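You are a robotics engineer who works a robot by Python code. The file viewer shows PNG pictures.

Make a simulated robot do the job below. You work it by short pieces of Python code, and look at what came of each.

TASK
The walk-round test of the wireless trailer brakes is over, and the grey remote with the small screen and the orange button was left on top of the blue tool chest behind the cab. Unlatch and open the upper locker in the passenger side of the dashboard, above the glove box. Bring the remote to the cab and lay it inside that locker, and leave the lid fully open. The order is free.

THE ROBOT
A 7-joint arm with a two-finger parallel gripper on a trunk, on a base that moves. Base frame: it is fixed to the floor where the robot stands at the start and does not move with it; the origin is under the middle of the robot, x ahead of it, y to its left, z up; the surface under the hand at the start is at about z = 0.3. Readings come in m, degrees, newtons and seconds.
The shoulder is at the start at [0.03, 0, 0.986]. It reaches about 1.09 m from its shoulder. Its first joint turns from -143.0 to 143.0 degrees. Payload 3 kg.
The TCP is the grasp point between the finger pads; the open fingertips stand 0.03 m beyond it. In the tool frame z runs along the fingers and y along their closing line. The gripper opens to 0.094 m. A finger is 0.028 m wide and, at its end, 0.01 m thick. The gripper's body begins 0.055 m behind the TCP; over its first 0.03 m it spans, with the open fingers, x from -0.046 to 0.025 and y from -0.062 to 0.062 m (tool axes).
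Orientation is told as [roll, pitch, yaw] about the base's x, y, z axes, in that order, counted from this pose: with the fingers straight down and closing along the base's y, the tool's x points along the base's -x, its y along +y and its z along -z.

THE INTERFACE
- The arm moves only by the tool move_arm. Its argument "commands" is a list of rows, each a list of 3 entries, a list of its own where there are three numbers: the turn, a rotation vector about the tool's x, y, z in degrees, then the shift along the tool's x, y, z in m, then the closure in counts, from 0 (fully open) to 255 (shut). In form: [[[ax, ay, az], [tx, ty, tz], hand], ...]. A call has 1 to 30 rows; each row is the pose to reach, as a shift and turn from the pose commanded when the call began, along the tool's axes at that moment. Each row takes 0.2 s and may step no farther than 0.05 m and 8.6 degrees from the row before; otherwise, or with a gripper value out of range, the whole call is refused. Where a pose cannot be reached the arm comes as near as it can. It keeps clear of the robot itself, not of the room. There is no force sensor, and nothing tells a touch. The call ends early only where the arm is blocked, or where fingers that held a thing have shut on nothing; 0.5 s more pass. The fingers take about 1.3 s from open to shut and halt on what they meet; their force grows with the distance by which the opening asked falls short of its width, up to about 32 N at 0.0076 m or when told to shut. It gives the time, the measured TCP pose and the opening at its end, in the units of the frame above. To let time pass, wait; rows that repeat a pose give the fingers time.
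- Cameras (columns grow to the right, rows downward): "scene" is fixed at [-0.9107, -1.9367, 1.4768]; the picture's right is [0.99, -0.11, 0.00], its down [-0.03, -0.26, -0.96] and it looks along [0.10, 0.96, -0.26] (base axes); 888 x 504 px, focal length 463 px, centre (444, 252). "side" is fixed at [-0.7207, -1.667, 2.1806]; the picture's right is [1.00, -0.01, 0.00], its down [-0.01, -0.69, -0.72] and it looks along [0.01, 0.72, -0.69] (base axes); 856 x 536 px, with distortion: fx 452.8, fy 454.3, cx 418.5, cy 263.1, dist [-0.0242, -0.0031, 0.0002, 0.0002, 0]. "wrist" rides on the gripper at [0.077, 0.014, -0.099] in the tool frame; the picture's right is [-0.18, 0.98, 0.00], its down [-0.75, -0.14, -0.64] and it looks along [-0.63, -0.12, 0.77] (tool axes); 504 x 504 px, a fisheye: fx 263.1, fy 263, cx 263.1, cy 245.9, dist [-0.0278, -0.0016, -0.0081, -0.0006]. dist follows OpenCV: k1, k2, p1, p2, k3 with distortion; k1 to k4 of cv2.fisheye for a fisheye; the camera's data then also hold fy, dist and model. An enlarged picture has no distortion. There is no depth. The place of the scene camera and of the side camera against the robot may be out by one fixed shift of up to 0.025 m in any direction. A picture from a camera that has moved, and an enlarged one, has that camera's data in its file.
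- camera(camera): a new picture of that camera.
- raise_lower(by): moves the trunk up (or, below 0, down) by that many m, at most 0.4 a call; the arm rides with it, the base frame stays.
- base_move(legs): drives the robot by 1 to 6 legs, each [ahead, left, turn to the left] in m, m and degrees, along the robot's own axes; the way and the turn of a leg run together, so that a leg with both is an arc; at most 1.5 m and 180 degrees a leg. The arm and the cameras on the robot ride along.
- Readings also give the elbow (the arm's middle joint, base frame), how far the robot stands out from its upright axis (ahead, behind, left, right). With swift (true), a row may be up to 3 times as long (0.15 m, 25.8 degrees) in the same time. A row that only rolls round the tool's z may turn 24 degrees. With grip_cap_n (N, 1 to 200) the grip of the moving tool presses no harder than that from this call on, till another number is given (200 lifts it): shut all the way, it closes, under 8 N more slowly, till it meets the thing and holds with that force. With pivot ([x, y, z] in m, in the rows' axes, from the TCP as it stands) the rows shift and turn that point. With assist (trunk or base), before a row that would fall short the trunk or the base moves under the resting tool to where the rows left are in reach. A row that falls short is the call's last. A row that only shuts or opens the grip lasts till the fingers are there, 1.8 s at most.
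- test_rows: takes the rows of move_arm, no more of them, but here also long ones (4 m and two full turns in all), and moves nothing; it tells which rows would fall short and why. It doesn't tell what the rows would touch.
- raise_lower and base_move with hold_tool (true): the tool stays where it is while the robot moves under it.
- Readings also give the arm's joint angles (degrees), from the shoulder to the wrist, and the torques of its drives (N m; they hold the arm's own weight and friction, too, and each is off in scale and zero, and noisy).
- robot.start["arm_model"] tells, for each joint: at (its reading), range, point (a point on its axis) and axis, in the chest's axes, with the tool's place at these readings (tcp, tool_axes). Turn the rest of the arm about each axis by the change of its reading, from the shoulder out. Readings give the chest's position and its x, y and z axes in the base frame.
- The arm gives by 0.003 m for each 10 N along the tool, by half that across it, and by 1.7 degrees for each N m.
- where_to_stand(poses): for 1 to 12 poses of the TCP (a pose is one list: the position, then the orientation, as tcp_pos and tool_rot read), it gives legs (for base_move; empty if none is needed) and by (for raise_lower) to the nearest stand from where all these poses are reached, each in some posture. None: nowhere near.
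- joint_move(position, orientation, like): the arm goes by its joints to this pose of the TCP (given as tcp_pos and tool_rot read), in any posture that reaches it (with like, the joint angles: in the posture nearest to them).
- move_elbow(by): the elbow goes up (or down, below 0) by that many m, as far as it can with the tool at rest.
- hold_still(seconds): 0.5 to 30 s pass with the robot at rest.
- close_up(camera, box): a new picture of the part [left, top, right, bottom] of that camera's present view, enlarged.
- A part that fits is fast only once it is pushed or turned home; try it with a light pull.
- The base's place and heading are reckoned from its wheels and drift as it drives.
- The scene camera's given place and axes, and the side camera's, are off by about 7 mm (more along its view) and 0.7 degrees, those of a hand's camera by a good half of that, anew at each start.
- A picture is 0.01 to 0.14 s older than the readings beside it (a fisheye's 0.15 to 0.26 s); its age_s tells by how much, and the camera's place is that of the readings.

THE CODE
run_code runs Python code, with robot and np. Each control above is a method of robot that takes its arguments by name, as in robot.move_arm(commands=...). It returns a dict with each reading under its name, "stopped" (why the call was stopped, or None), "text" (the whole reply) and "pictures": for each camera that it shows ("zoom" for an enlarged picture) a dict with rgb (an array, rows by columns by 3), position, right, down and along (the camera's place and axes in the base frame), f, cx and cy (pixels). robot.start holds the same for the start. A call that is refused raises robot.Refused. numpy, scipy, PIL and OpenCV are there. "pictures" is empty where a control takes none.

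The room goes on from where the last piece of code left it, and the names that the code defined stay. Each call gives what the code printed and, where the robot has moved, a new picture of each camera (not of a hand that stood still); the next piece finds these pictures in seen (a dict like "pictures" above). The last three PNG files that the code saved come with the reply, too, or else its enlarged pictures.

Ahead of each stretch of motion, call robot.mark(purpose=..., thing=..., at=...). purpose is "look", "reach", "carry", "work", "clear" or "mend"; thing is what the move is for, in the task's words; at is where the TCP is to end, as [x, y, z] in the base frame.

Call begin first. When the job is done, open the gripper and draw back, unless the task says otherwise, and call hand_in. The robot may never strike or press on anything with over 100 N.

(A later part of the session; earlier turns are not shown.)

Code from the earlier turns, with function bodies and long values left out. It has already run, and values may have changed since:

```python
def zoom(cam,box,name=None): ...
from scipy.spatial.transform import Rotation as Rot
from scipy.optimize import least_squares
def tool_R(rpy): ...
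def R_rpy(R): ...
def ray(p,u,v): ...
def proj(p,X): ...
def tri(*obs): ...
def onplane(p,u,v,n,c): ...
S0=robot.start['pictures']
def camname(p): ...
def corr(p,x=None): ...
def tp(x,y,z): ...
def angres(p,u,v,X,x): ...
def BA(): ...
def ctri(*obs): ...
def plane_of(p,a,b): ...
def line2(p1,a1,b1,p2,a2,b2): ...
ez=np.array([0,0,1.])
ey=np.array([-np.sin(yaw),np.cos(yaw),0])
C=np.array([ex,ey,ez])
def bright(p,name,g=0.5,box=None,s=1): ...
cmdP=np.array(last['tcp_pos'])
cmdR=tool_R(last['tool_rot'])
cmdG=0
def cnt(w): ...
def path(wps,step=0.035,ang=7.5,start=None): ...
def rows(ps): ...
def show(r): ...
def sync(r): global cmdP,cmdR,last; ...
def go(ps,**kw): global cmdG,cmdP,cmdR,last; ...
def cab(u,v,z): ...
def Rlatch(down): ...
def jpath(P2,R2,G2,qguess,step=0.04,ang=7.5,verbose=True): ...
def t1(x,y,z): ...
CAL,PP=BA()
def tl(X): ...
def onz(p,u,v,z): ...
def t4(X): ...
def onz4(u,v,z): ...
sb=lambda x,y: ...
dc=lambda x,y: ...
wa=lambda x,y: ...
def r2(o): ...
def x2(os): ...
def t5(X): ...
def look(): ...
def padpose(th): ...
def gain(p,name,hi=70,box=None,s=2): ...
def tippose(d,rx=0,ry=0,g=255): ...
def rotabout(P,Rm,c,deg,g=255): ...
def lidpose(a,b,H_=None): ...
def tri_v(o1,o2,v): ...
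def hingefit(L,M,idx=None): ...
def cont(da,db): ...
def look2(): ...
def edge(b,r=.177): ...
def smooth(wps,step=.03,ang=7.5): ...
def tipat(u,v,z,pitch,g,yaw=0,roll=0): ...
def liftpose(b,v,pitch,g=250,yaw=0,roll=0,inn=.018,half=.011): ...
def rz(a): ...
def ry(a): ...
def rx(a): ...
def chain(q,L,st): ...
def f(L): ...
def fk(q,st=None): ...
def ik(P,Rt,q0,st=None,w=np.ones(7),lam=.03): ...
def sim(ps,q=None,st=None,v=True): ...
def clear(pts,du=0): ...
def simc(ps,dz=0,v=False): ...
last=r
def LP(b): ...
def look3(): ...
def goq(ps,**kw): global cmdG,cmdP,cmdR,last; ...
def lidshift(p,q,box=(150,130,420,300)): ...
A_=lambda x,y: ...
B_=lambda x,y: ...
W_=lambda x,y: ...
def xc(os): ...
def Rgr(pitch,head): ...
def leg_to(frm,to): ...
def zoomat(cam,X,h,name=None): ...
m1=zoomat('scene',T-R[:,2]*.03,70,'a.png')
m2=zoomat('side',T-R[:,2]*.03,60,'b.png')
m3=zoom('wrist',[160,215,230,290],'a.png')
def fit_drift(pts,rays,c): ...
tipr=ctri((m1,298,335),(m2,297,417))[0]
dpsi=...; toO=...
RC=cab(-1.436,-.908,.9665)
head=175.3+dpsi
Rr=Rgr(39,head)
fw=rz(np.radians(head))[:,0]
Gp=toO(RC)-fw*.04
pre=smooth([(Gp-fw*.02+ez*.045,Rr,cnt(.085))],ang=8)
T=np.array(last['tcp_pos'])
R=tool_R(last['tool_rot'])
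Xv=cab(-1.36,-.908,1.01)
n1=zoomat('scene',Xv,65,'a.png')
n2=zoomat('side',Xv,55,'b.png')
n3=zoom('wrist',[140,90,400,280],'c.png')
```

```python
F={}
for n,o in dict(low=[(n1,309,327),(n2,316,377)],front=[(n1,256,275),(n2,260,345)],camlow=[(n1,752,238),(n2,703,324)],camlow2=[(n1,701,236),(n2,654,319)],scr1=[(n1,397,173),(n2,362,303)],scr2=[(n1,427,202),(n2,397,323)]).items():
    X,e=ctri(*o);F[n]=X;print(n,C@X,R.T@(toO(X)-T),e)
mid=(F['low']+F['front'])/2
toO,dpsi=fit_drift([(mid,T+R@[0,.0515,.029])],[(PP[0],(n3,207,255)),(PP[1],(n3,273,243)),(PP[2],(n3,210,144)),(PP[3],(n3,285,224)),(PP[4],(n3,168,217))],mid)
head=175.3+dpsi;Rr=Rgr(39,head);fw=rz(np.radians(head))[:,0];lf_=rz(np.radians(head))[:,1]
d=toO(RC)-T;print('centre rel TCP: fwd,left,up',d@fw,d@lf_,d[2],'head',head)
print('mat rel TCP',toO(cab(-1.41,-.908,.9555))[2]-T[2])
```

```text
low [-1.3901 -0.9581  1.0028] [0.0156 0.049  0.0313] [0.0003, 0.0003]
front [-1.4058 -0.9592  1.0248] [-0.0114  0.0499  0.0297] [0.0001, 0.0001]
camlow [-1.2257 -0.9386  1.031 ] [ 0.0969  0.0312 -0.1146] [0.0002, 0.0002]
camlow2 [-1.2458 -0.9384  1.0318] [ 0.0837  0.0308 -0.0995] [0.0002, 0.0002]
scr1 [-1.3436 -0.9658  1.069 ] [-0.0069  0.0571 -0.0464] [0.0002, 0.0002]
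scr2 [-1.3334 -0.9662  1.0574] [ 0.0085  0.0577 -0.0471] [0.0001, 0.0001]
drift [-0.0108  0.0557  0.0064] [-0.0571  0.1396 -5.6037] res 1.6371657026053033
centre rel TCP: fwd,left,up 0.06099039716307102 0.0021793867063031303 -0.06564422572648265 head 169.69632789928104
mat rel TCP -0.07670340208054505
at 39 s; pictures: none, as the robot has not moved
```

```python
Rr=Rgr(36,head)
Gc=cmdP+fw*(.061-.040)+lf_*.001+ez*(-.0767+.0325)
robot.mark(purpose='reach',thing='grey remote',at=Gc.tolist())
r=go(smooth([(Gc+ez*.018-fw*.003,Rr,cmdG),(Gc,Rr,cnt(.08))],step=.015))
e=np.array(r['tcp_pos'])-Gc
if not r['stopped'] and e[2]<.004:
    r=go([(Gc,Rr,255)],grip_cap_n=25)
T=np.array(last['tcp_pos']);R=tool_R(last['tool_rot'])
Xv=cab(-1.36,-.908,.99)
o1=zoomat('scene',Xv,65,'a.png');o2=zoomat('side',Xv,55,'b.png');o3=zoom('wrist',[140,110,400,300],'c.png')
```

```text
t 41.3
stopped None
tcp_pos [-1.4744, -0.7266, 0.9931]
tool_rot [0.0, -54.1, 169.7]
opening 0.0799
joint angles [42.0, 17.9, -22.1, 14.7, 41.0, 2.8, -14.3]
joint torques [0.54, -16.36, 5.67, -4.21, 0.24, -0.85, 0.03]
elbow [-1.0889, -0.8035, 1.2439]
robot x, y, heading [-0.6507, -0.8621, -174.6]
chest position [-0.6561, -0.8618, 1.0185]
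err pos(cab) [ 0.0006 -0.0009 -0.    ] rot(cab) [0.0092 0.0996 0.0037]
t 42.4
stopped None
tcp_pos [-1.4744, -0.7276, 0.9959]
tool_rot [-0.2, -53.9, 170.2]
opening 0.0618
joint angles [41.3, 17.8, -21.6, 14.8, 40.3, 2.8, -14.2]
joint torques [0.55, -9.36, 4.35, 3.07, 0.34, 1.77, 0.18]
elbow [-1.0919, -0.8035, 1.2459]
robot x, y, heading [-0.6507, -0.8621, -174.6]
chest position [-0.6557, -0.8621, 1.0185]
err pos(cab) [ 0.0006 -0.0019  0.0028] rot(cab) [ 0.1084 -0.11    0.342 ]
at 42 s; pictures: scene, wrist, side, a.png, b.png, c.png
```

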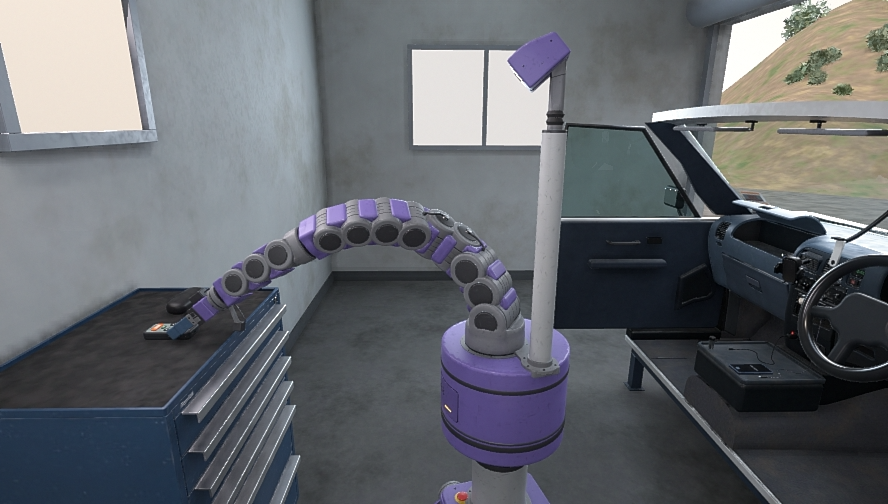

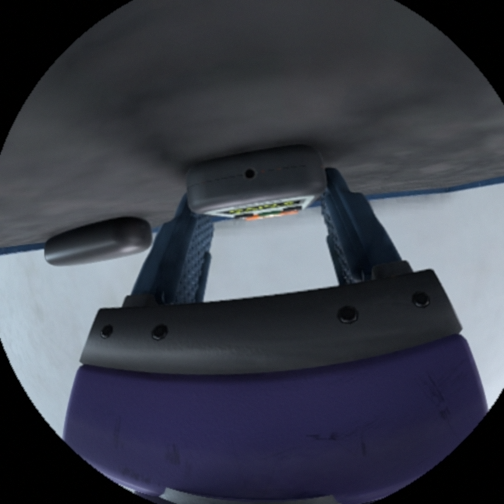

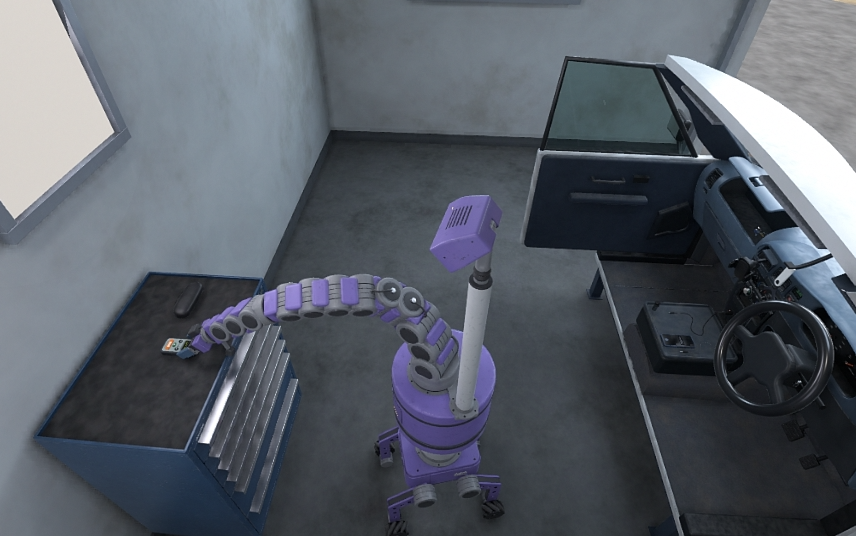

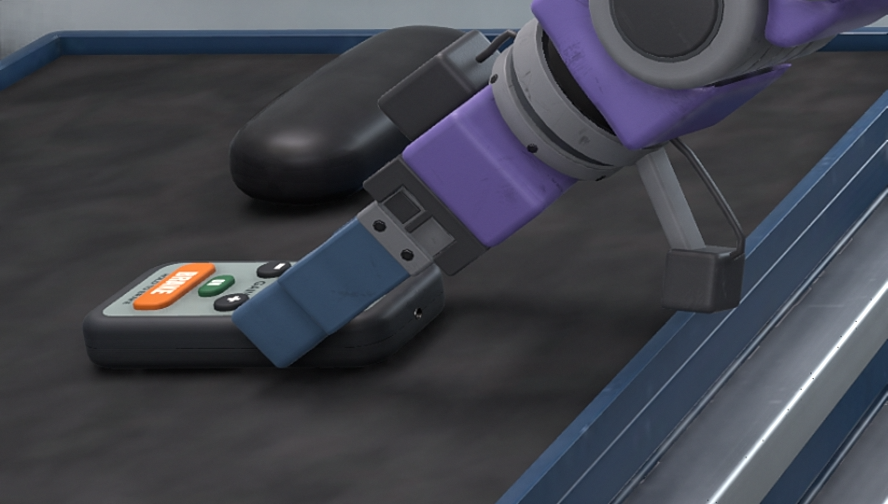

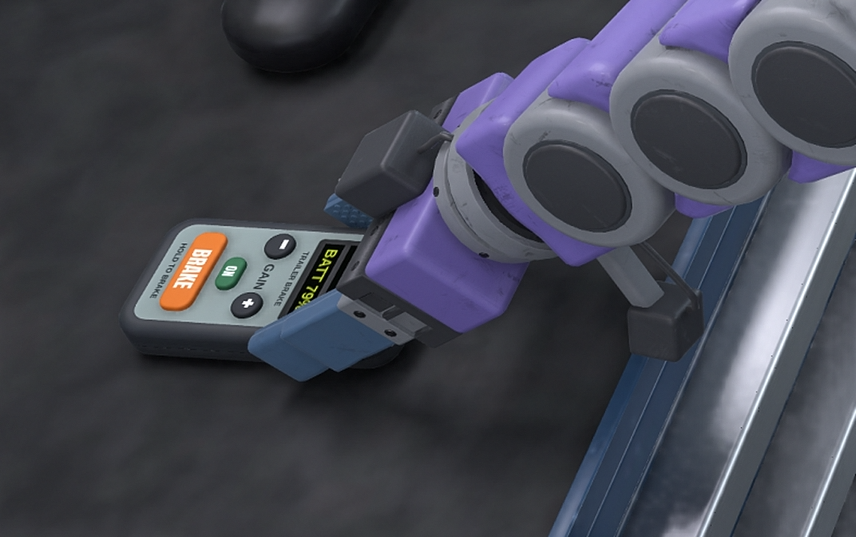

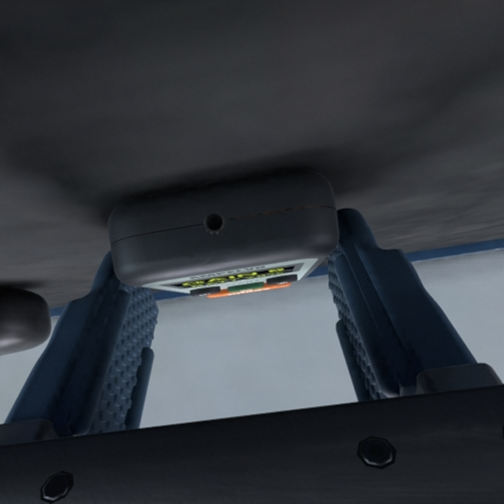

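```python
Tg=np.array(last['tcp_pos']);Rgm=tool_R(last['tool_rot'])
for n,o in dict(low=[(o1,282,368),(o2,302,382)],front=[(o1,232,316),(o2,247,347)],jack=[(o1,418,312)],plus=[(o1,233,299),(o2,247,303)],minus=[(o1,279,267),(o2,283,244)],scr1=[(o1,379,226),(o2,359,314)],scr2=[(o1,407,255),(o2,391,333)]).items():
    if len(o)>1: X,e=ctri(*o);F['g'+n]=C@X;print(n,C@X,e)
ps=smooth([(Gc+ez*.035-fw*.01,Rgr(38,head),255),(Gc+ez*.07-fw*.07,Rgr(45,head+1),255),(Gc+ez*.08-fw*.16,Rgr(53,head+2),255)],step=.025)
sim(ps)
tx=robot.test_rows(commands=rows(ps))['text'];print(tx)
Place=cab(.79,.10,.959)
if tx.startswith('every'):
    robot.mark(purpose='carry',thing='grey remote',at=Place.tolist())
    r=go(ps)
    o4=zoom('wrist',[140,110,400,300],'c.png')
```

```text
low [-1.4087 -0.9489  0.962 ] [0.0002, 0.0002]
front [-1.4254 -0.9476  0.9836] [0.0002, 0.0002]
plus [-1.439  -0.9231  0.9793] [0.0, 0.0]
minus [-1.4382 -0.8914  0.9788] [0.0002, 0.0002]
scr1 [-1.3593 -0.955   1.0244] [0.0, 0.0]
scr2 [-1.3501 -0.955   1.0124] [0.0002, 0.0002]
[ 40.5  16.9 -20.6  14.8  38.    4.2 -12.3] 0.0 top [-0.945 -0.899  1.277] wrist [-1.244 -0.866  1.138]
[ 40.3  15.9 -20.3  15.   39.4   5.7 -13.2] 0.0 top [-0.935 -0.904  1.293] wrist [-1.237 -0.867  1.162]
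[ 38.1  14.4 -18.9  16.3  43.4   6.7 -18.1] 0.0 top [-0.922 -0.913  1.314] wrist [-1.222 -0.867  1.183]
[ 35.3  13.  -17.2  17.8  45.7   7.5 -22.3] 0.0 top [-0.907 -0.921  1.334] wrist [-1.203 -0.868  1.199]
[ 33.3  11.9 -16.1  19.1  46.7   8.1 -24.9] 0.0 top [-0.893 -0.927  1.348] wrist [-1.185 -0.869  1.209]
[ 31.6  10.7 -15.1  20.3  47.2   8.6 -27. ] 0.0 top [-0.879 -0.933  1.361] wrist [-1.167 -0.87   1.218]
[ 30.2   9.6 -14.4  21.6  47.5   9.2 -28.6] 0.0 top [-0.864 -0.939  1.373] wrist [-1.148 -0.872  1.225]
[ 28.8   8.6 -13.8  22.8  47.5   9.6 -30.1] 0.0 top [-0.849 -0.944  1.384] wrist [-1.128 -0.873  1.231]
every row is in reach
t 44.5
stopped None
tcp_pos [-1.318, -0.7561, 1.0722]
tool_rot [0.3, -36.9, 171.6]
opening 0.0618
joint angles [30.0, 8.4, -15.0, 22.7, 50.8, 10.0, -31.4]
joint torques [1.04, -19.03, 5.33, -7.05, 0.61, -1.56, -0.02]
elbow [-0.9924, -0.8521, 1.3725]
robot x, y, heading [-0.6506, -0.8621, -174.6]
chest position [-0.6559, -0.8608, 1.0188]
err pos(cab) [-0.0004 -0.0019 -0.0009] rot(cab) [-0.2452 -0.0858  0.084 ]
at 44 s; pictures: scene, wrist, side, c.png
```

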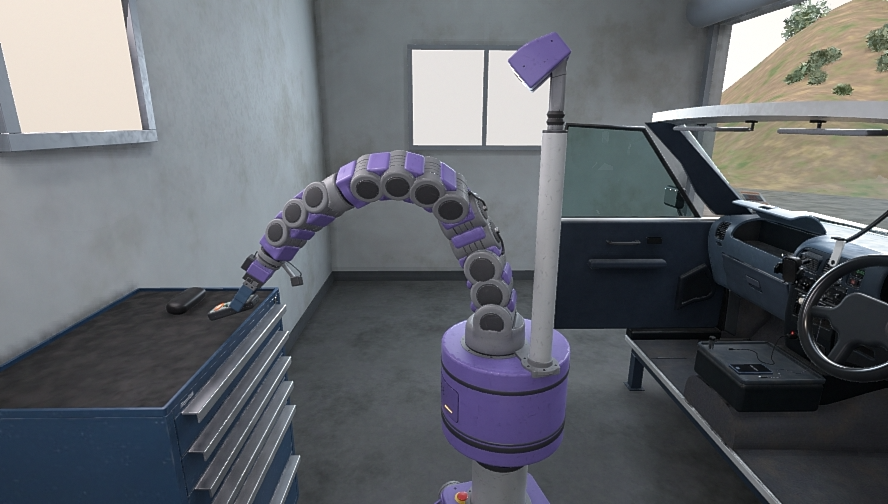

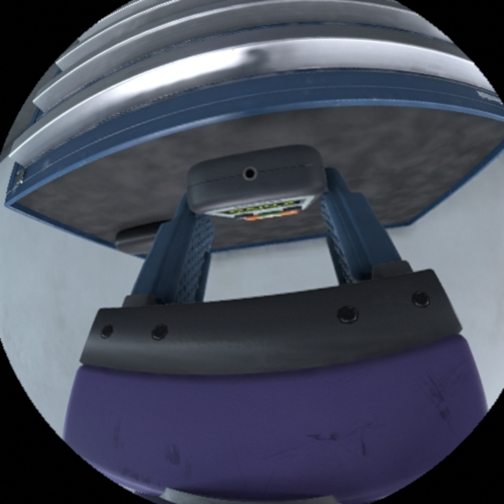

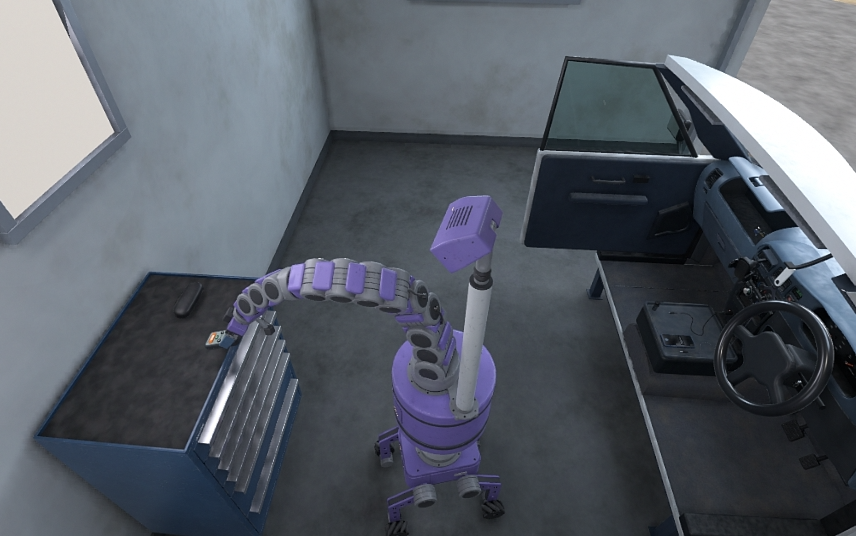

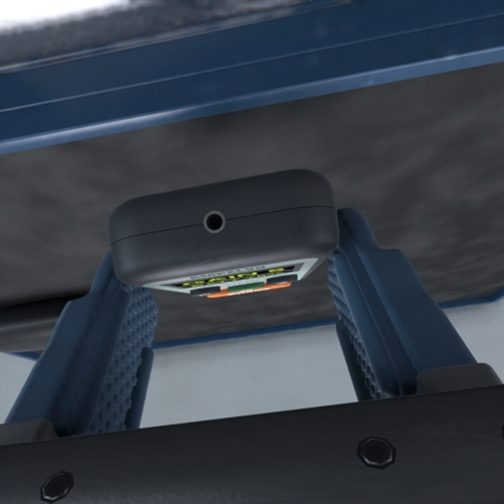

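```python
from scipy.optimize import fsolve
def base_true():
    b=last['robot x, y, heading'];X=fsolve(lambda X:toO(X)-[b[0],b[1],1.0],[b[0],b[1],1.0]);return [X[0],X[1],b[2]-dpsi]
bt=base_true();print(bt)
b3=[*cab(-.62,-.03,0)[:2],-3]
lg=leg_to(bt,b3);print(lg)
def sweep(b,lg,rad=.78,az=-14.5):
    p=np.array(b,float)
    for i in range(100):
        p[2]+=lg[2]/200;p[:2]+=rz(np.radians(p[2]))[:2,:2]@lg[:2]/100;p[2]+=lg[2]/200
        if i%10==9:
            a=np.radians(p[2]+az);print(np.round((C@[p[0],p[1],0])[:2],2),round(p[2]),np.round((C@[p[0]+rad*np.cos(a),p[1]+rad*np.sin(a),0])[:2],2))
sweep(bt,np.array(lg))
r=robot.base_move(legs=[lg]);show(r);sync(r)
T=np.array(last['tcp_pos']);R=tool_R(last['tool_rot'])
p1=zoomat('scene',T,50,'a.png');p2=zoomat('side',T,45,'b.png');p3=zoom('wrist',[100,120,400,320],'c.png')
```

```text
[np.float64(-0.6354711896656106), np.float64(-0.8356845982098426), np.float64(-168.99632789928103)]
[-1.2502992057206122, 0.10973107296644552, 165.99632789928103]
[-0.44 -0.85] -152 [-1.18 -1.09]
[-0.34 -0.77] -136 [-0.98 -1.22]
[-0.26 -0.67] -119 [-0.75 -1.28]
[-0.22 -0.56] -103 [-0.51 -1.28]
[-0.21 -0.43] -86 [-0.29 -1.21]
[-0.24 -0.31] -69 [-0.09 -1.08]
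[-0.3 -0.2] -53 [ 0.06 -0.89]
[-0.39 -0.11] -36 [ 0.16 -0.67]
[-0.5  -0.05] -20 [ 0.18 -0.43]
[-0.62 -0.03] -3 [ 0.14 -0.2 ]
t 51.7
stopped None
tcp_pos [0.0916, -0.1879, 1.0742]
tool_rot [0.3, -36.9, -18.0]
opening 0.0618
joint angles [29.9, 8.4, -14.9, 22.7, 50.8, 9.9, -31.6]
joint torques [0.34, -17.16, 4.42, -6.77, 0.75, -1.22, 0.02]
elbow [-0.2123, -0.0377, 1.3734]
robot x, y, heading [-0.5457, 0.028, -4.3]
chest position [-0.5429, 0.0272, 1.0185]
at 52 s; pictures: scene, wrist, side, a.png, b.png, c.png
```

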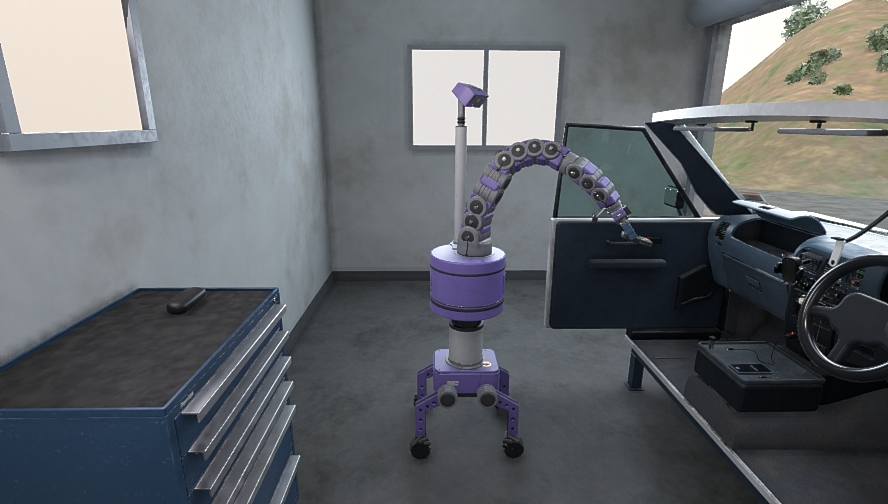

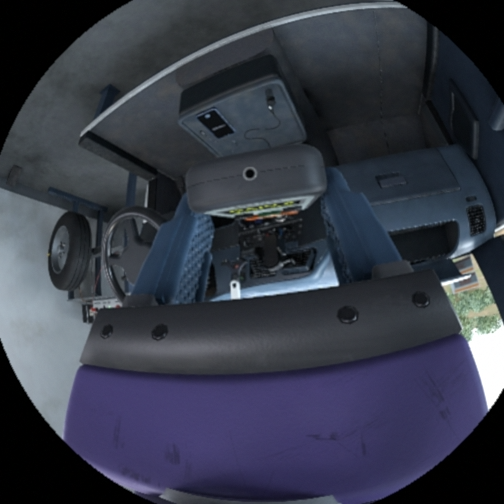

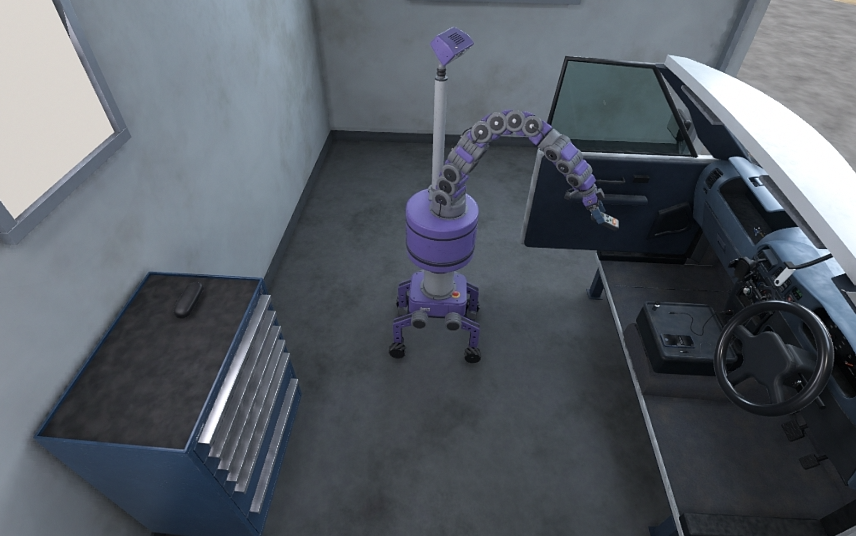

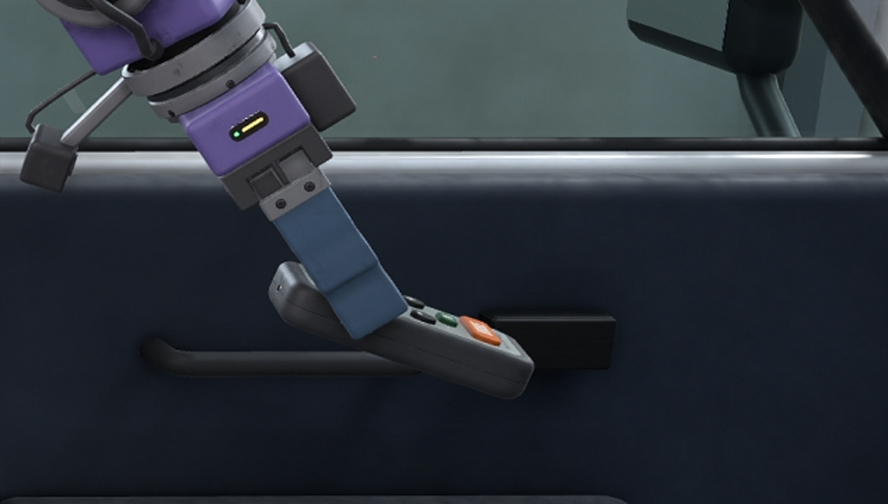

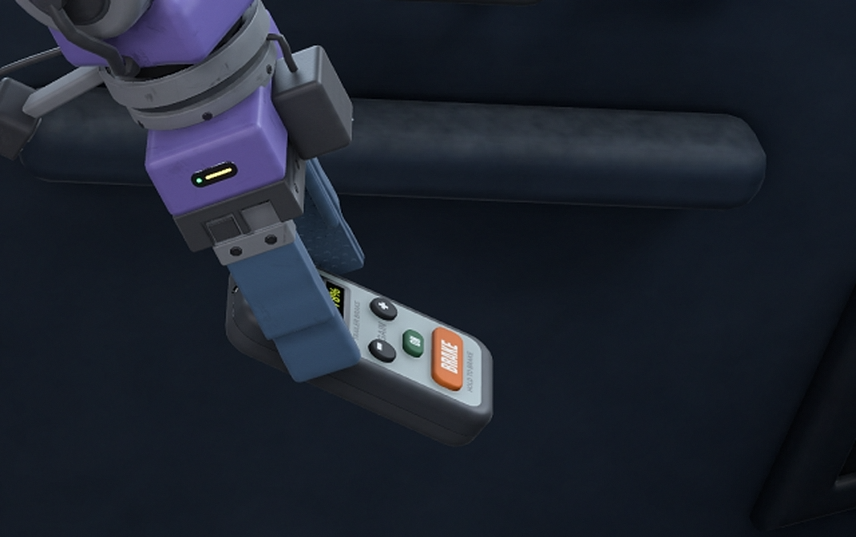

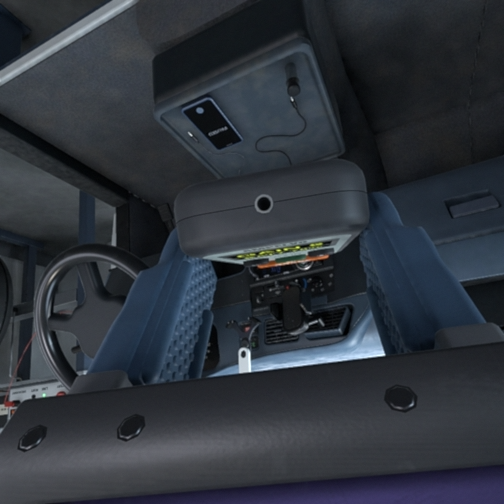

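```python
mid=(ctri((p1,355,340),(p2,296,382))[0]+ctri((p1,409,308),(p2,361,361))[0])/2
toO,dpsi=fit_drift([(mid,T+R@[0,-.040,.029])],[(PP[7],(p3,199,110)),(PP[8],(p3,291,98)),(PP[9],(p3,188,132))],mid)
bt=base_true();print(bt,C@[bt[0],bt[1],0])
b4=[*cab(-.07,.0,0)[:2],8]
lg=leg_to(bt,b4);print(lg);sweep(bt,np.array(lg))
st={'chest axes':np.eye(3),'chest position':[b4[0]+.005,b4[1],1.019],'robot x, y, heading':b4}
P_,R_,pts=fk(last['joint angles'],st);print(C@P_,R_rpy(R_),clear(pts@C.T))
sv=(cmdP,cmdR,cmdG);cmdP,cmdR=P_,R_
ps=smooth([(cab(.67,.06,1.015),Rgr(40,-5),255),(cab(.73,.085,.99),Rgr(35,-5),255),(cab(.79,.085,.985),Rgr(35,-5),255),(cab(.79,.085,.96),Rgr(36,-5),255)])
cmdP,cmdR,cmdG=sv
sim(ps,st=st);
print('armrest',C@ctri((S0['scene'],660,262),(S0['side'],642,198))[0],C@ctri((S0['scene'],594,262),(S0['side'],575,195))[0])
```

```text
drift [ 0.0573 -0.0024  0.0007] [ 0.0972  0.0412 -0.258 ] res 0.3315553355668077
[np.float64(-0.6041552639329189), np.float64(0.02746553431378991), np.float64(-4.042048712735115)] [-0.6043 -0.0253  0.    ]
[0.5343480515516201, -0.03988031170483109, 12.042048712735115]
[-0.55 -0.03] -3 [ 0.21 -0.19]
[-0.5  -0.03] -2 [ 0.27 -0.18]
[-0.44 -0.03] 0 [ 0.32 -0.16]
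[-0.39 -0.03] 1 [ 0.38 -0.15]
[-0.34 -0.03] 2 [ 0.44 -0.13]
[-0.28 -0.02] 3 [ 0.49 -0.11]
[-0.23 -0.02] 4 [ 0.55 -0.09]
[-0.18 -0.01] 6 [ 0.6  -0.07]
[-0.12 -0.01] 7 [ 0.66 -0.04]
[-0.07  0.  ] 8 [ 0.71 -0.02]
[ 0.6053 -0.0178  1.0756] [  0.204  -37.2521  -5.7744] 0.06947190673742741
[ 25.    9.1 -13.3  23.5  52.4   7.2 -33.7] 0.0 top [0.211 0.051 1.377] wrist [0.489 0.005 1.21 ]
[ 20.2  10.1 -10.9  24.   53.1   4.5 -36. ] 0.0 top [0.222 0.053 1.37 ] wrist [0.495 0.025 1.189]
[ 15.3  11.2  -7.6  24.1  52.3   1.8 -38.6] 0.0 top [0.237 0.051 1.361] wrist [0.504 0.042 1.168]
[ 10.1  12.4  -3.2  23.9  49.   -0.8 -40.8] 0.0 top [0.253 0.045 1.35 ] wrist [0.515 0.056 1.148]
[  6.8  13.7  -0.6  23.1  46.4  -2.3 -41.1] 0.0 top [0.27  0.045 1.334] wrist [0.53  0.068 1.13 ]
[  5.3  15.2  -0.1  21.9  45.8  -2.9 -40.7] 0.0 top [0.288 0.052 1.315] wrist [0.55  0.08  1.114]
[  6.5  16.7  -1.5  20.2  48.3  -2.7 -41.3] 0.0 top [0.236 0.047 1.297] wrist [0.572 0.085 1.103]
[  2.4  18.6   2.7  17.2  91.2  -2.3 -90.1] 0.3 top [0.256 0.047 1.274] wrist [0.606 0.086 1.101]
[   0.6   20.     4.2   15.   124.6   -2.7 -125.5] 0.2 top [0.268 0.049 1.255] wrist [0.628 0.085 1.098]
[  -0.3   20.8    5.    14.8  121.4   -2.5 -122.8] 0.0 top [0.275 0.051 1.244] wrist [0.63  0.085 1.076]
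armrest [0.494  0.3975 0.7649] [0.1253 0.3909 0.7663]
at 52 s; pictures: none, as the robot has not moved
```

```python
for bu,bv,bh in [(-.11,.06,10),(-.135,.07,10)]:
    b4=[*cab(bu,bv,0)[:2],bh]
    st={'chest axes':np.eye(3),'chest position':[b4[0]+.005,b4[1],1.019],'robot x, y, heading':b4}
    P_,R_,pts=fk(last['joint angles'],st);print(C@P_,R_rpy(R_),clear(pts@C.T))
    sv=(cmdP,cmdR,cmdG);cmdP,cmdR=P_,R_
    ps=smooth([(cab(.66,.07,1.025),Rgr(44,-5),255),(cab(.73,.075,.995),Rgr(38,-5),255),(cab(.787,.075,.987),Rgr(36,-5),255),(cab(.787,.075,.96),Rgr(36,-5),255)])
    cmdP,cmdR,cmdG=sv
    sim(ps,st=st);
```

```text
[0.5655 0.0657 1.0756] [  0.204  -37.2521  -3.7744] 0.09844725423990001
[ 29.6   9.8 -14.5  22.1  51.2   8.3 -31.9] 0.0 top [0.182 0.109 1.369] wrist [0.465 0.064 1.212]
[ 29.6  11.3 -14.5  21.2  51.4   6.9 -31.7] 0.0 top [0.201 0.104 1.354] wrist [0.485 0.066 1.193]
[ 30.4  12.8 -14.9  20.1  51.2   5.8 -30.7] 0.0 top [0.22  0.099 1.336] wrist [0.505 0.068 1.173]
[ 32.2  14.4 -16.1  18.7  49.8   4.9 -27.9] 0.0 top [0.239 0.094 1.315] wrist [0.526 0.071 1.155]
[ 34.5  16.2 -17.3  16.9  43.9   4.2 -21.2] 0.0 top [0.257 0.086 1.292] wrist [0.548 0.073 1.135]
[ 34.6  18.1 -16.7  15.1  28.7   3.6  -8.3] 0.0 top [0.275 0.076 1.27 ] wrist [0.571 0.075 1.119]
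[ 31.9  20.7 -13.5  12.2   7.    4.7   7.5] 0.0 top [0.299 0.063 1.243] wrist [0.603 0.075 1.111]
[ 29.9  22.8 -11.4   9.7  -0.8   6.   11.2] 0.0 top [0.316 0.057 1.217] wrist [0.627 0.075 1.104]
[ 28.6  23.4 -10.5  10.2  -4.    4.8  13.2] 0.0 top [0.253 0.051 1.207] wrist [0.627 0.075 1.076]
[0.5405 0.0757 1.0756] [  0.204  -37.2521  -3.7744] 0.1054671434981742
[ 30.8   9.8 -15.   21.7  50.6   8.9 -31. ] 0.0 top [0.157 0.117 1.369] wrist [0.443 0.07  1.217]
[ 32.2  11.3 -15.6  20.4  50.2   8.1 -29.7] 0.0 top [0.176 0.11  1.354] wrist [0.464 0.069 1.202]
[ 34.2  12.8 -16.7  19.   49.    7.5 -26.9] 0.0 top [0.195 0.103 1.335] wrist [0.486 0.068 1.186]
[ 36.9  14.3 -18.2  17.2  45.4   7.  -21.7] 0.0 top [0.213 0.095 1.315] wrist [0.508 0.069 1.17 ]
[ 38.8  16.1 -19.   15.4  38.    6.4 -14.2] 0.0 top [0.23  0.085 1.293] wrist [0.529 0.071 1.153]
[ 38.3  18.1 -18.1  13.8  26.7   5.7  -5.6] 0.0 top [0.249 0.075 1.27 ] wrist [0.55  0.073 1.134]
[ 35.7  20.1 -15.6  12.3  13.5   5.3   3. ] 0.0 top [0.267 0.067 1.248] wrist [0.572 0.075 1.118]
[ 31.9  22.9 -12.1   8.9   1.5   7.1   8.8] 0.0 top [0.291 0.059 1.216] wrist [0.605 0.075 1.111]
[ 30.1  25.4 -10.4   5.7  -2.8   8.8   9.4] 0.0 top [0.306 0.055 1.183] wrist [0.627 0.075 1.104]
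[29.3 25.9 -9.9  6.2 -4.3  7.6 10.3] 0.0 top [0.242 0.05  1.172] wrist [0.627 0.075 1.076]
at 52 s; pictures: none, as the robot has not moved
```

```python
b4=[*cab(-.11,.05,0)[:2],9.5]
Place=cab(.787,.072,.96)
robot.mark(purpose='carry',thing='grey remote',at=toO(Place).tolist())
r=robot.base_move(legs=[leg_to(bt,b4)]);show(r);sync(r)
T=np.array(last['tcp_pos']);R=tool_R(last['tool_rot'])
Xv=cab(.6,.06,1.07)
p1=zoomat('scene',Xv,45,'a.png');p2=zoomat('side',Xv,40,'b.png');p3=zoom('wrist',[130,150,400,330]);bright(p3,'c.png',.6,None,2)
```

```text
t 54.7
stopped None
tcp_pos [0.6384, 0.0026, 1.0745]
tool_rot [0.3, -37.0, -4.1]
opening 0.0618
joint angles [29.8, 8.4, -14.8, 22.8, 50.8, 9.9, -31.7]
joint torques [0.51, -15.57, 4.25, -6.24, 0.73, -1.24, 0.09]
elbow [0.3035, 0.0763, 1.3736]
robot x, y, heading [-0.0305, 0.0577, 9.9]
chest position [-0.0304, 0.0589, 1.0193]
at 55 s; pictures: scene, wrist, side, a.png, b.png, c.png
```

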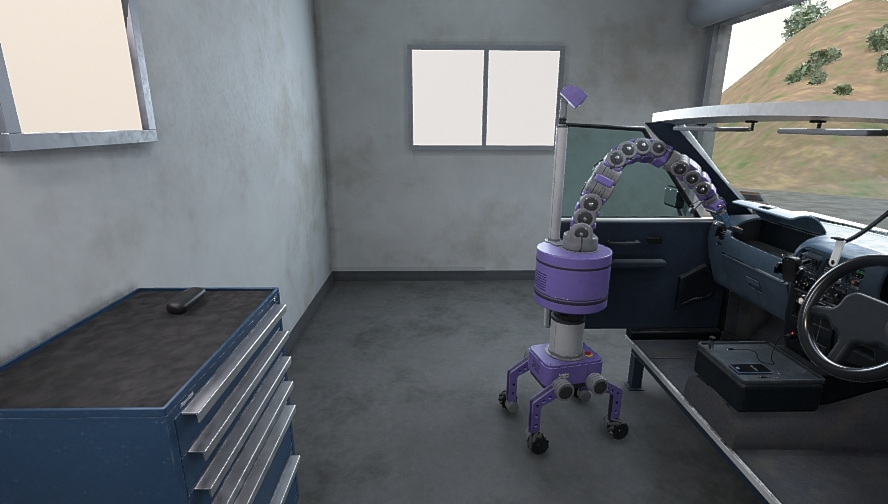

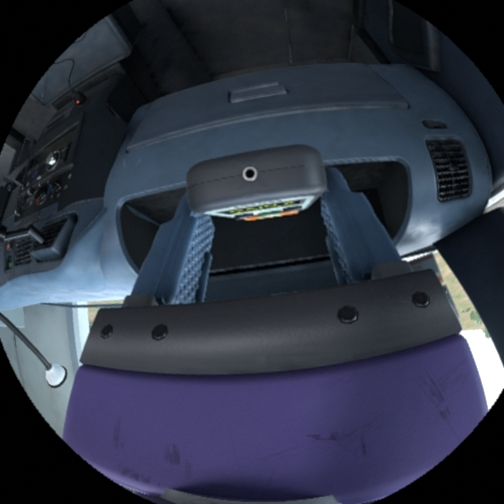

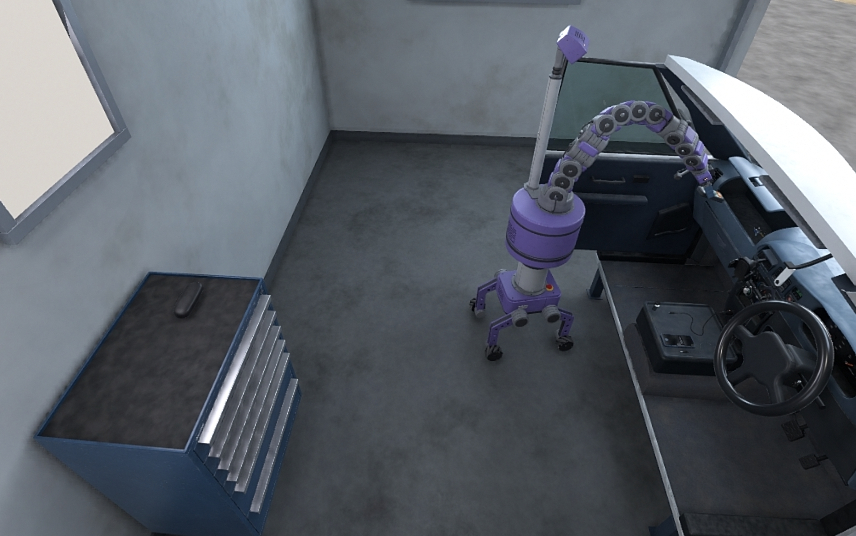

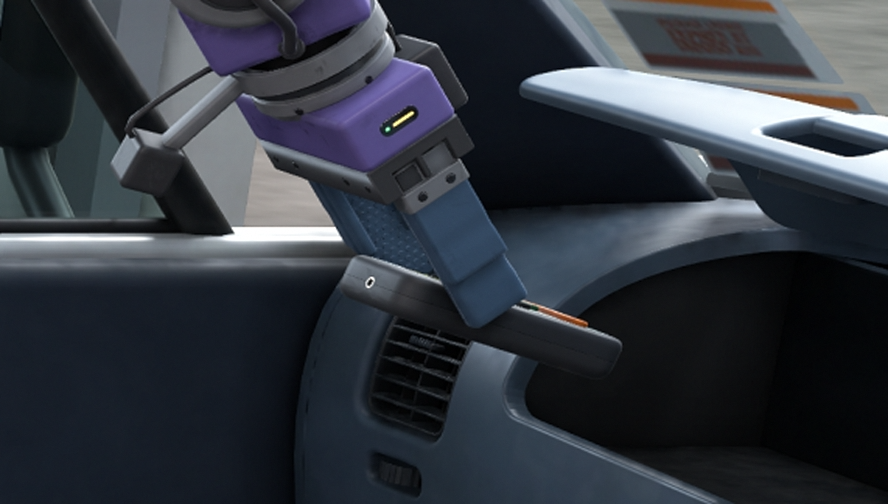

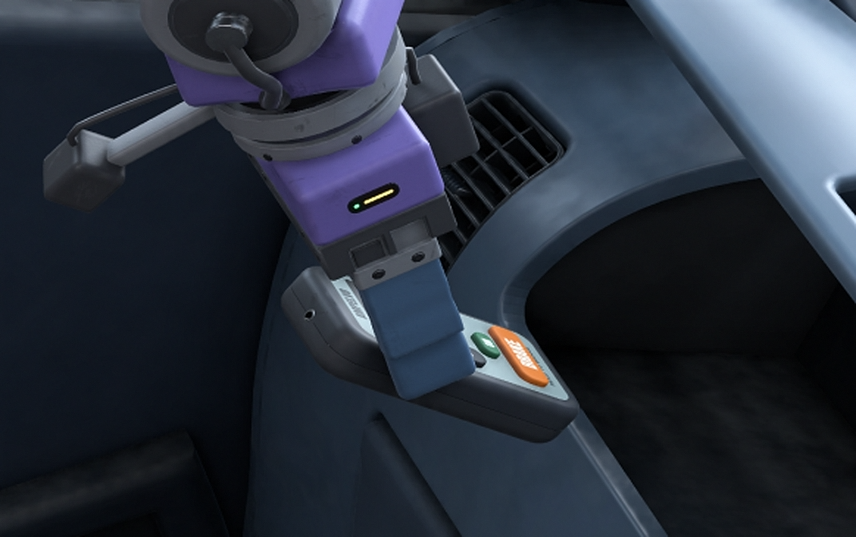

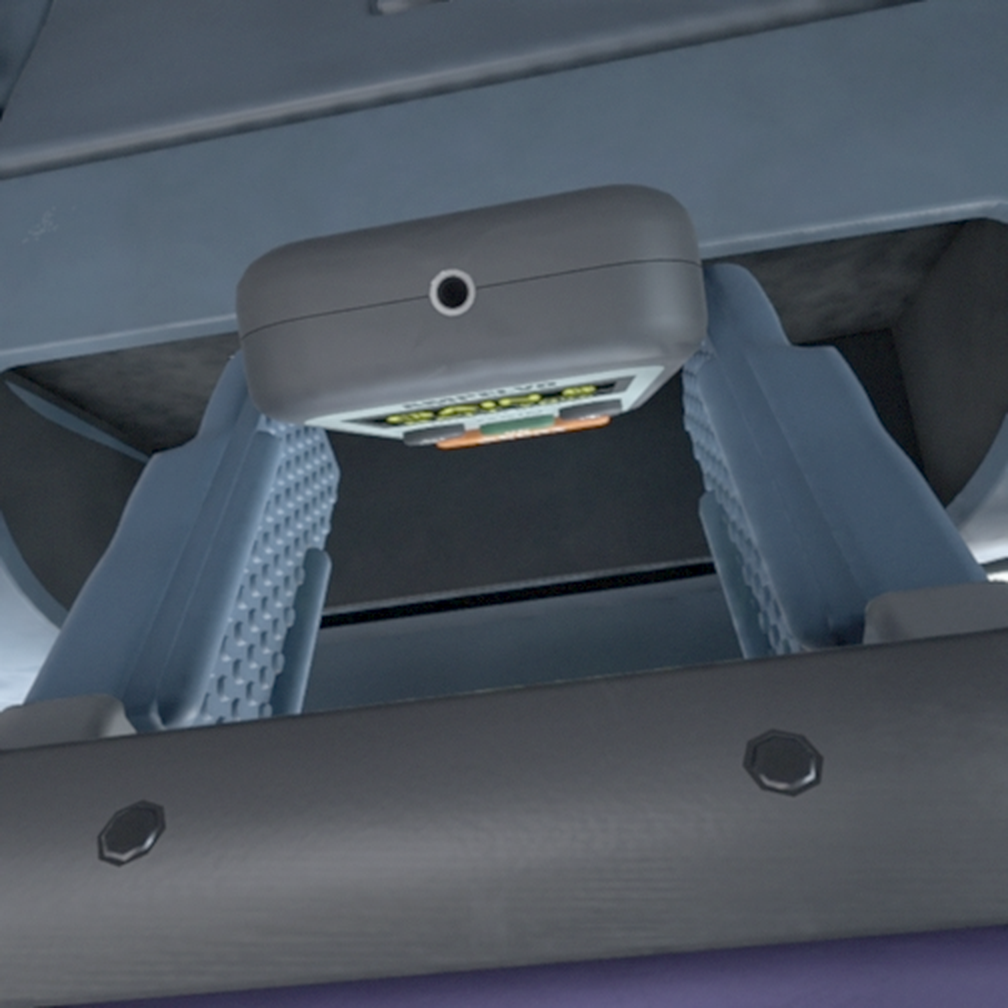

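```python
wfull=seen['wrist']
mid=(ctri((p1,472,329),(p2,402,401))[0]+ctri((p1,528,297),(p2,476,373))[0])/2
toO,dpsi=fit_drift([(mid,T+R@[0,-.040,.029])],[(cab(.9032,.2376,.9261),(p3,446,163.5)),(PP[11],(wfull,80,101))],mid)
toR=lambda X: C@fsolve(lambda Y:toO(Y)-X,X)
print('TCP cab',toR(T),'jack',C@ctri((p1,370,283),(p2,309,314))[0], R.T@(toO(ctri((p1,370,283),(p2,309,314))[0])-T), 'jack at grasp', Rgr(36,0).T@[-.017,0,-.024])
for uv in [(735,168),(770,215),(800,228)]: print('liner',C@onplane(corr(p1),*uv,ey,.058))
hd=-5+dpsi
def O(u,v,z,p,g=255): return toO(cab(u,v,z)),Rgr(p,hd),g
ps=smooth([O(.65,.075,1.022,43),O(.72,.086,.992,37.5),O(.780,.088,.987,36)])
sim(ps)
for P,Rm,G in ps:
    pts=[toR(P+Rm@np.array(c))[[0,2]] for c in [Rgr(36,0).T@[.1,0,-.0344],Rgr(36,0).T@[-.015,0,-.0344],(-.046,0,-.095),(-.042,0,-.13),(-.042,0,-.2)]]
    print(np.round(pts,3).tolist())
print(robot.test_rows(commands=rows(ps+[O(.787,.088,.96,36)]))['text'])
```

```text
drift [ 0.0621  0.0082 -0.0004] [0.1385 0.1092 0.3424] res 0.5791365686669825
TCP cab [0.5748 0.0449 1.0748] jack [0.5528 0.0481 1.0569] [0.0282 0.0035 0.001 ] jack at grasp [0.0294 0.     0.0004]
liner [0.7331 0.058  1.1135]
liner [0.7552 0.058  1.0899]
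liner [0.7717 0.058  1.0834]
[ 27.6   9.7 -14.   22.6  51.8   7.6 -32.6] 0.0 top [0.249 0.109 1.371] wrist [0.53  0.067 1.208]
[ 25.1  11.1 -12.7  22.4  52.6   5.4 -34.2] 0.0 top [0.267 0.107 1.358] wrist [0.545 0.078 1.185]
[ 22.7  12.6 -10.8  22.   52.8   3.3 -36.4] 0.0 top [0.286 0.104 1.344] wrist [0.561 0.086 1.163]
[ 21.8  14.1 -10.   21.   52.8   2.  -37.3] 0.0 top [0.305 0.101 1.326] wrist [0.58  0.092 1.143]
[ 24.2  15.8 -12.   19.3  52.2   1.6 -34.4] 0.0 top [0.323 0.1   1.303] wrist [0.602 0.096 1.124]
[ 30.3  17.4 -16.5  16.8  34.1   1.9 -11.7] 0.1 top [0.271 0.082 1.277] wrist [0.625 0.1   1.111]
[ 32.9  19.4 -17.2  13.8   6.8   3.4  14.2] 0.1 top [0.288 0.068 1.253] wrist [0.653 0.101 1.106]
[ 31.8  21.7 -15.2  10.9  -4.9   5.2  20.9] 0.0 top [0.374 0.071 1.227] wrist [0.681 0.102 1.102]
[[0.685, 1.0], [0.573, 1.027], [0.57, 1.159], [0.544, 1.183], [0.499, 1.237]]
[[0.71, 0.988], [0.597, 1.01], [0.587, 1.142], [0.56, 1.164], [0.512, 1.215]]
[[0.737, 0.978], [0.623, 0.994], [0.606, 1.125], [0.578, 1.146], [0.527, 1.195]]
[[0.764, 0.969], [0.649, 0.98], [0.627, 1.11], [0.598, 1.13], [0.545, 1.176]]
[[0.792, 0.959], [0.677, 0.966], [0.65, 1.095], [0.62, 1.114], [0.566, 1.159]]
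[[0.821, 0.955], [0.706, 0.958], [0.674, 1.086], [0.644, 1.104], [0.588, 1.146]]
[[0.85, 0.953], [0.735, 0.954], [0.701, 1.082], [0.671, 1.1], [0.615, 1.141]]
[[0.88, 0.953], [0.765, 0.953], [0.73, 1.08], [0.699, 1.097], [0.643, 1.138]]
every row is in reach
at 55 s; pictures: scene, wrist, side
```

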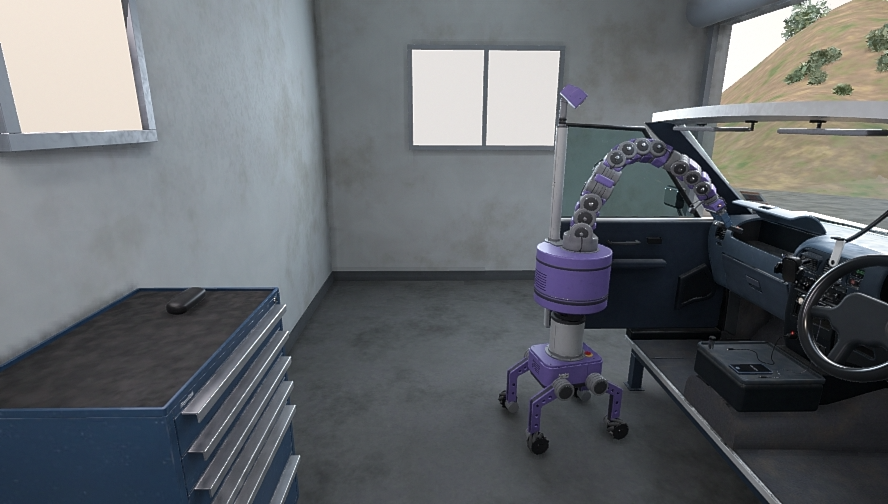

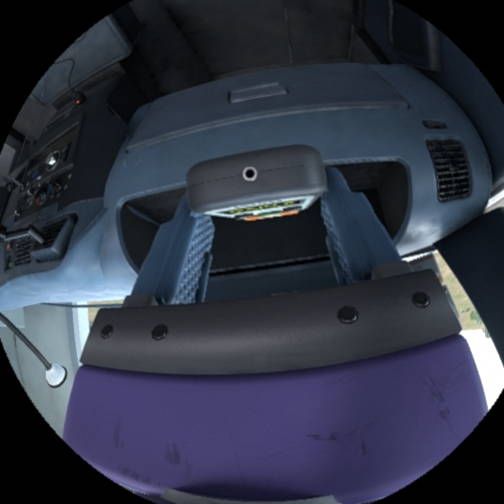

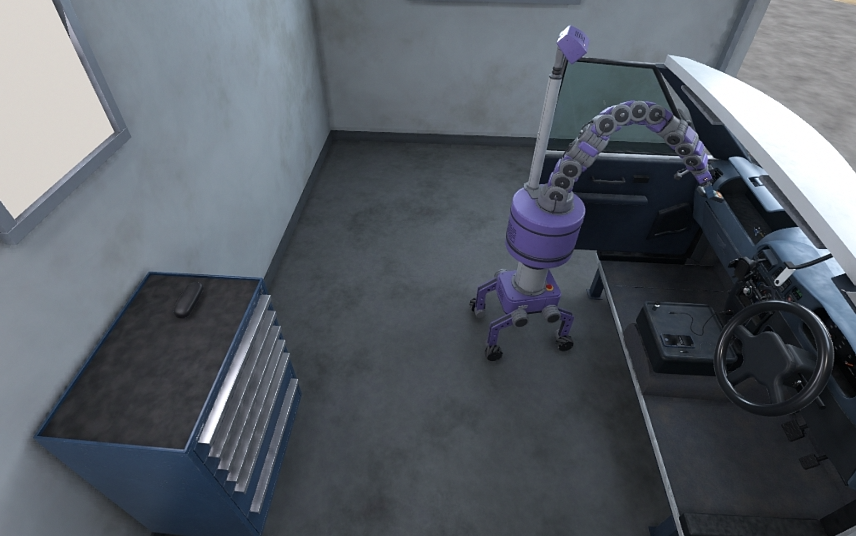

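```python
ps=smooth([O(.65,.075,1.023,43),O(.72,.087,.994,37.5),O(.780,.09,.988,36)],step=.027)
robot.mark(purpose='carry',thing='grey remote',at=O(.787,.09,.96,36)[0].tolist())
r=go(ps)
T=np.array(last['tcp_pos']);R=tool_R(last['tool_rot']);print(toR(T))
Xv=cab(.78,.06,1.02)
q1=zoomat('scene',Xv,48,'a.png');q2=zoomat('side',cab(.79,.06,.97),32);bright(q2,'b.png',.65);q3=zoom('wrist',[140,80,380,280]);bright(q3,'c.png',.6,None,2)
```

```text
t 57.7
stopped None
tcp_pos [0.846, 0.0304, 0.9874]
tool_rot [-0.1, -54.0, -4.5]
opening 0.0618
joint angles [32.9, 21.5, -16.3, 10.8, -4.4, 5.4, 21.7]
joint torques [0.45, -22.47, 3.92, -11.98, 0.24, -0.67, -0.09]
elbow [0.4442, 0.042, 1.215]
robot x, y, heading [-0.031, 0.0576, 9.9]
chest position [-0.029, 0.0578, 1.0192]
err pos(cab) [-0.0004 -0.0008 -0.    ] rot(cab) [-0.0588 -0.0004  0.0767]
[0.7796 0.0892 0.988 ]
at 58 s; pictures: scene, wrist, side, a.png, b.png, c.png
```

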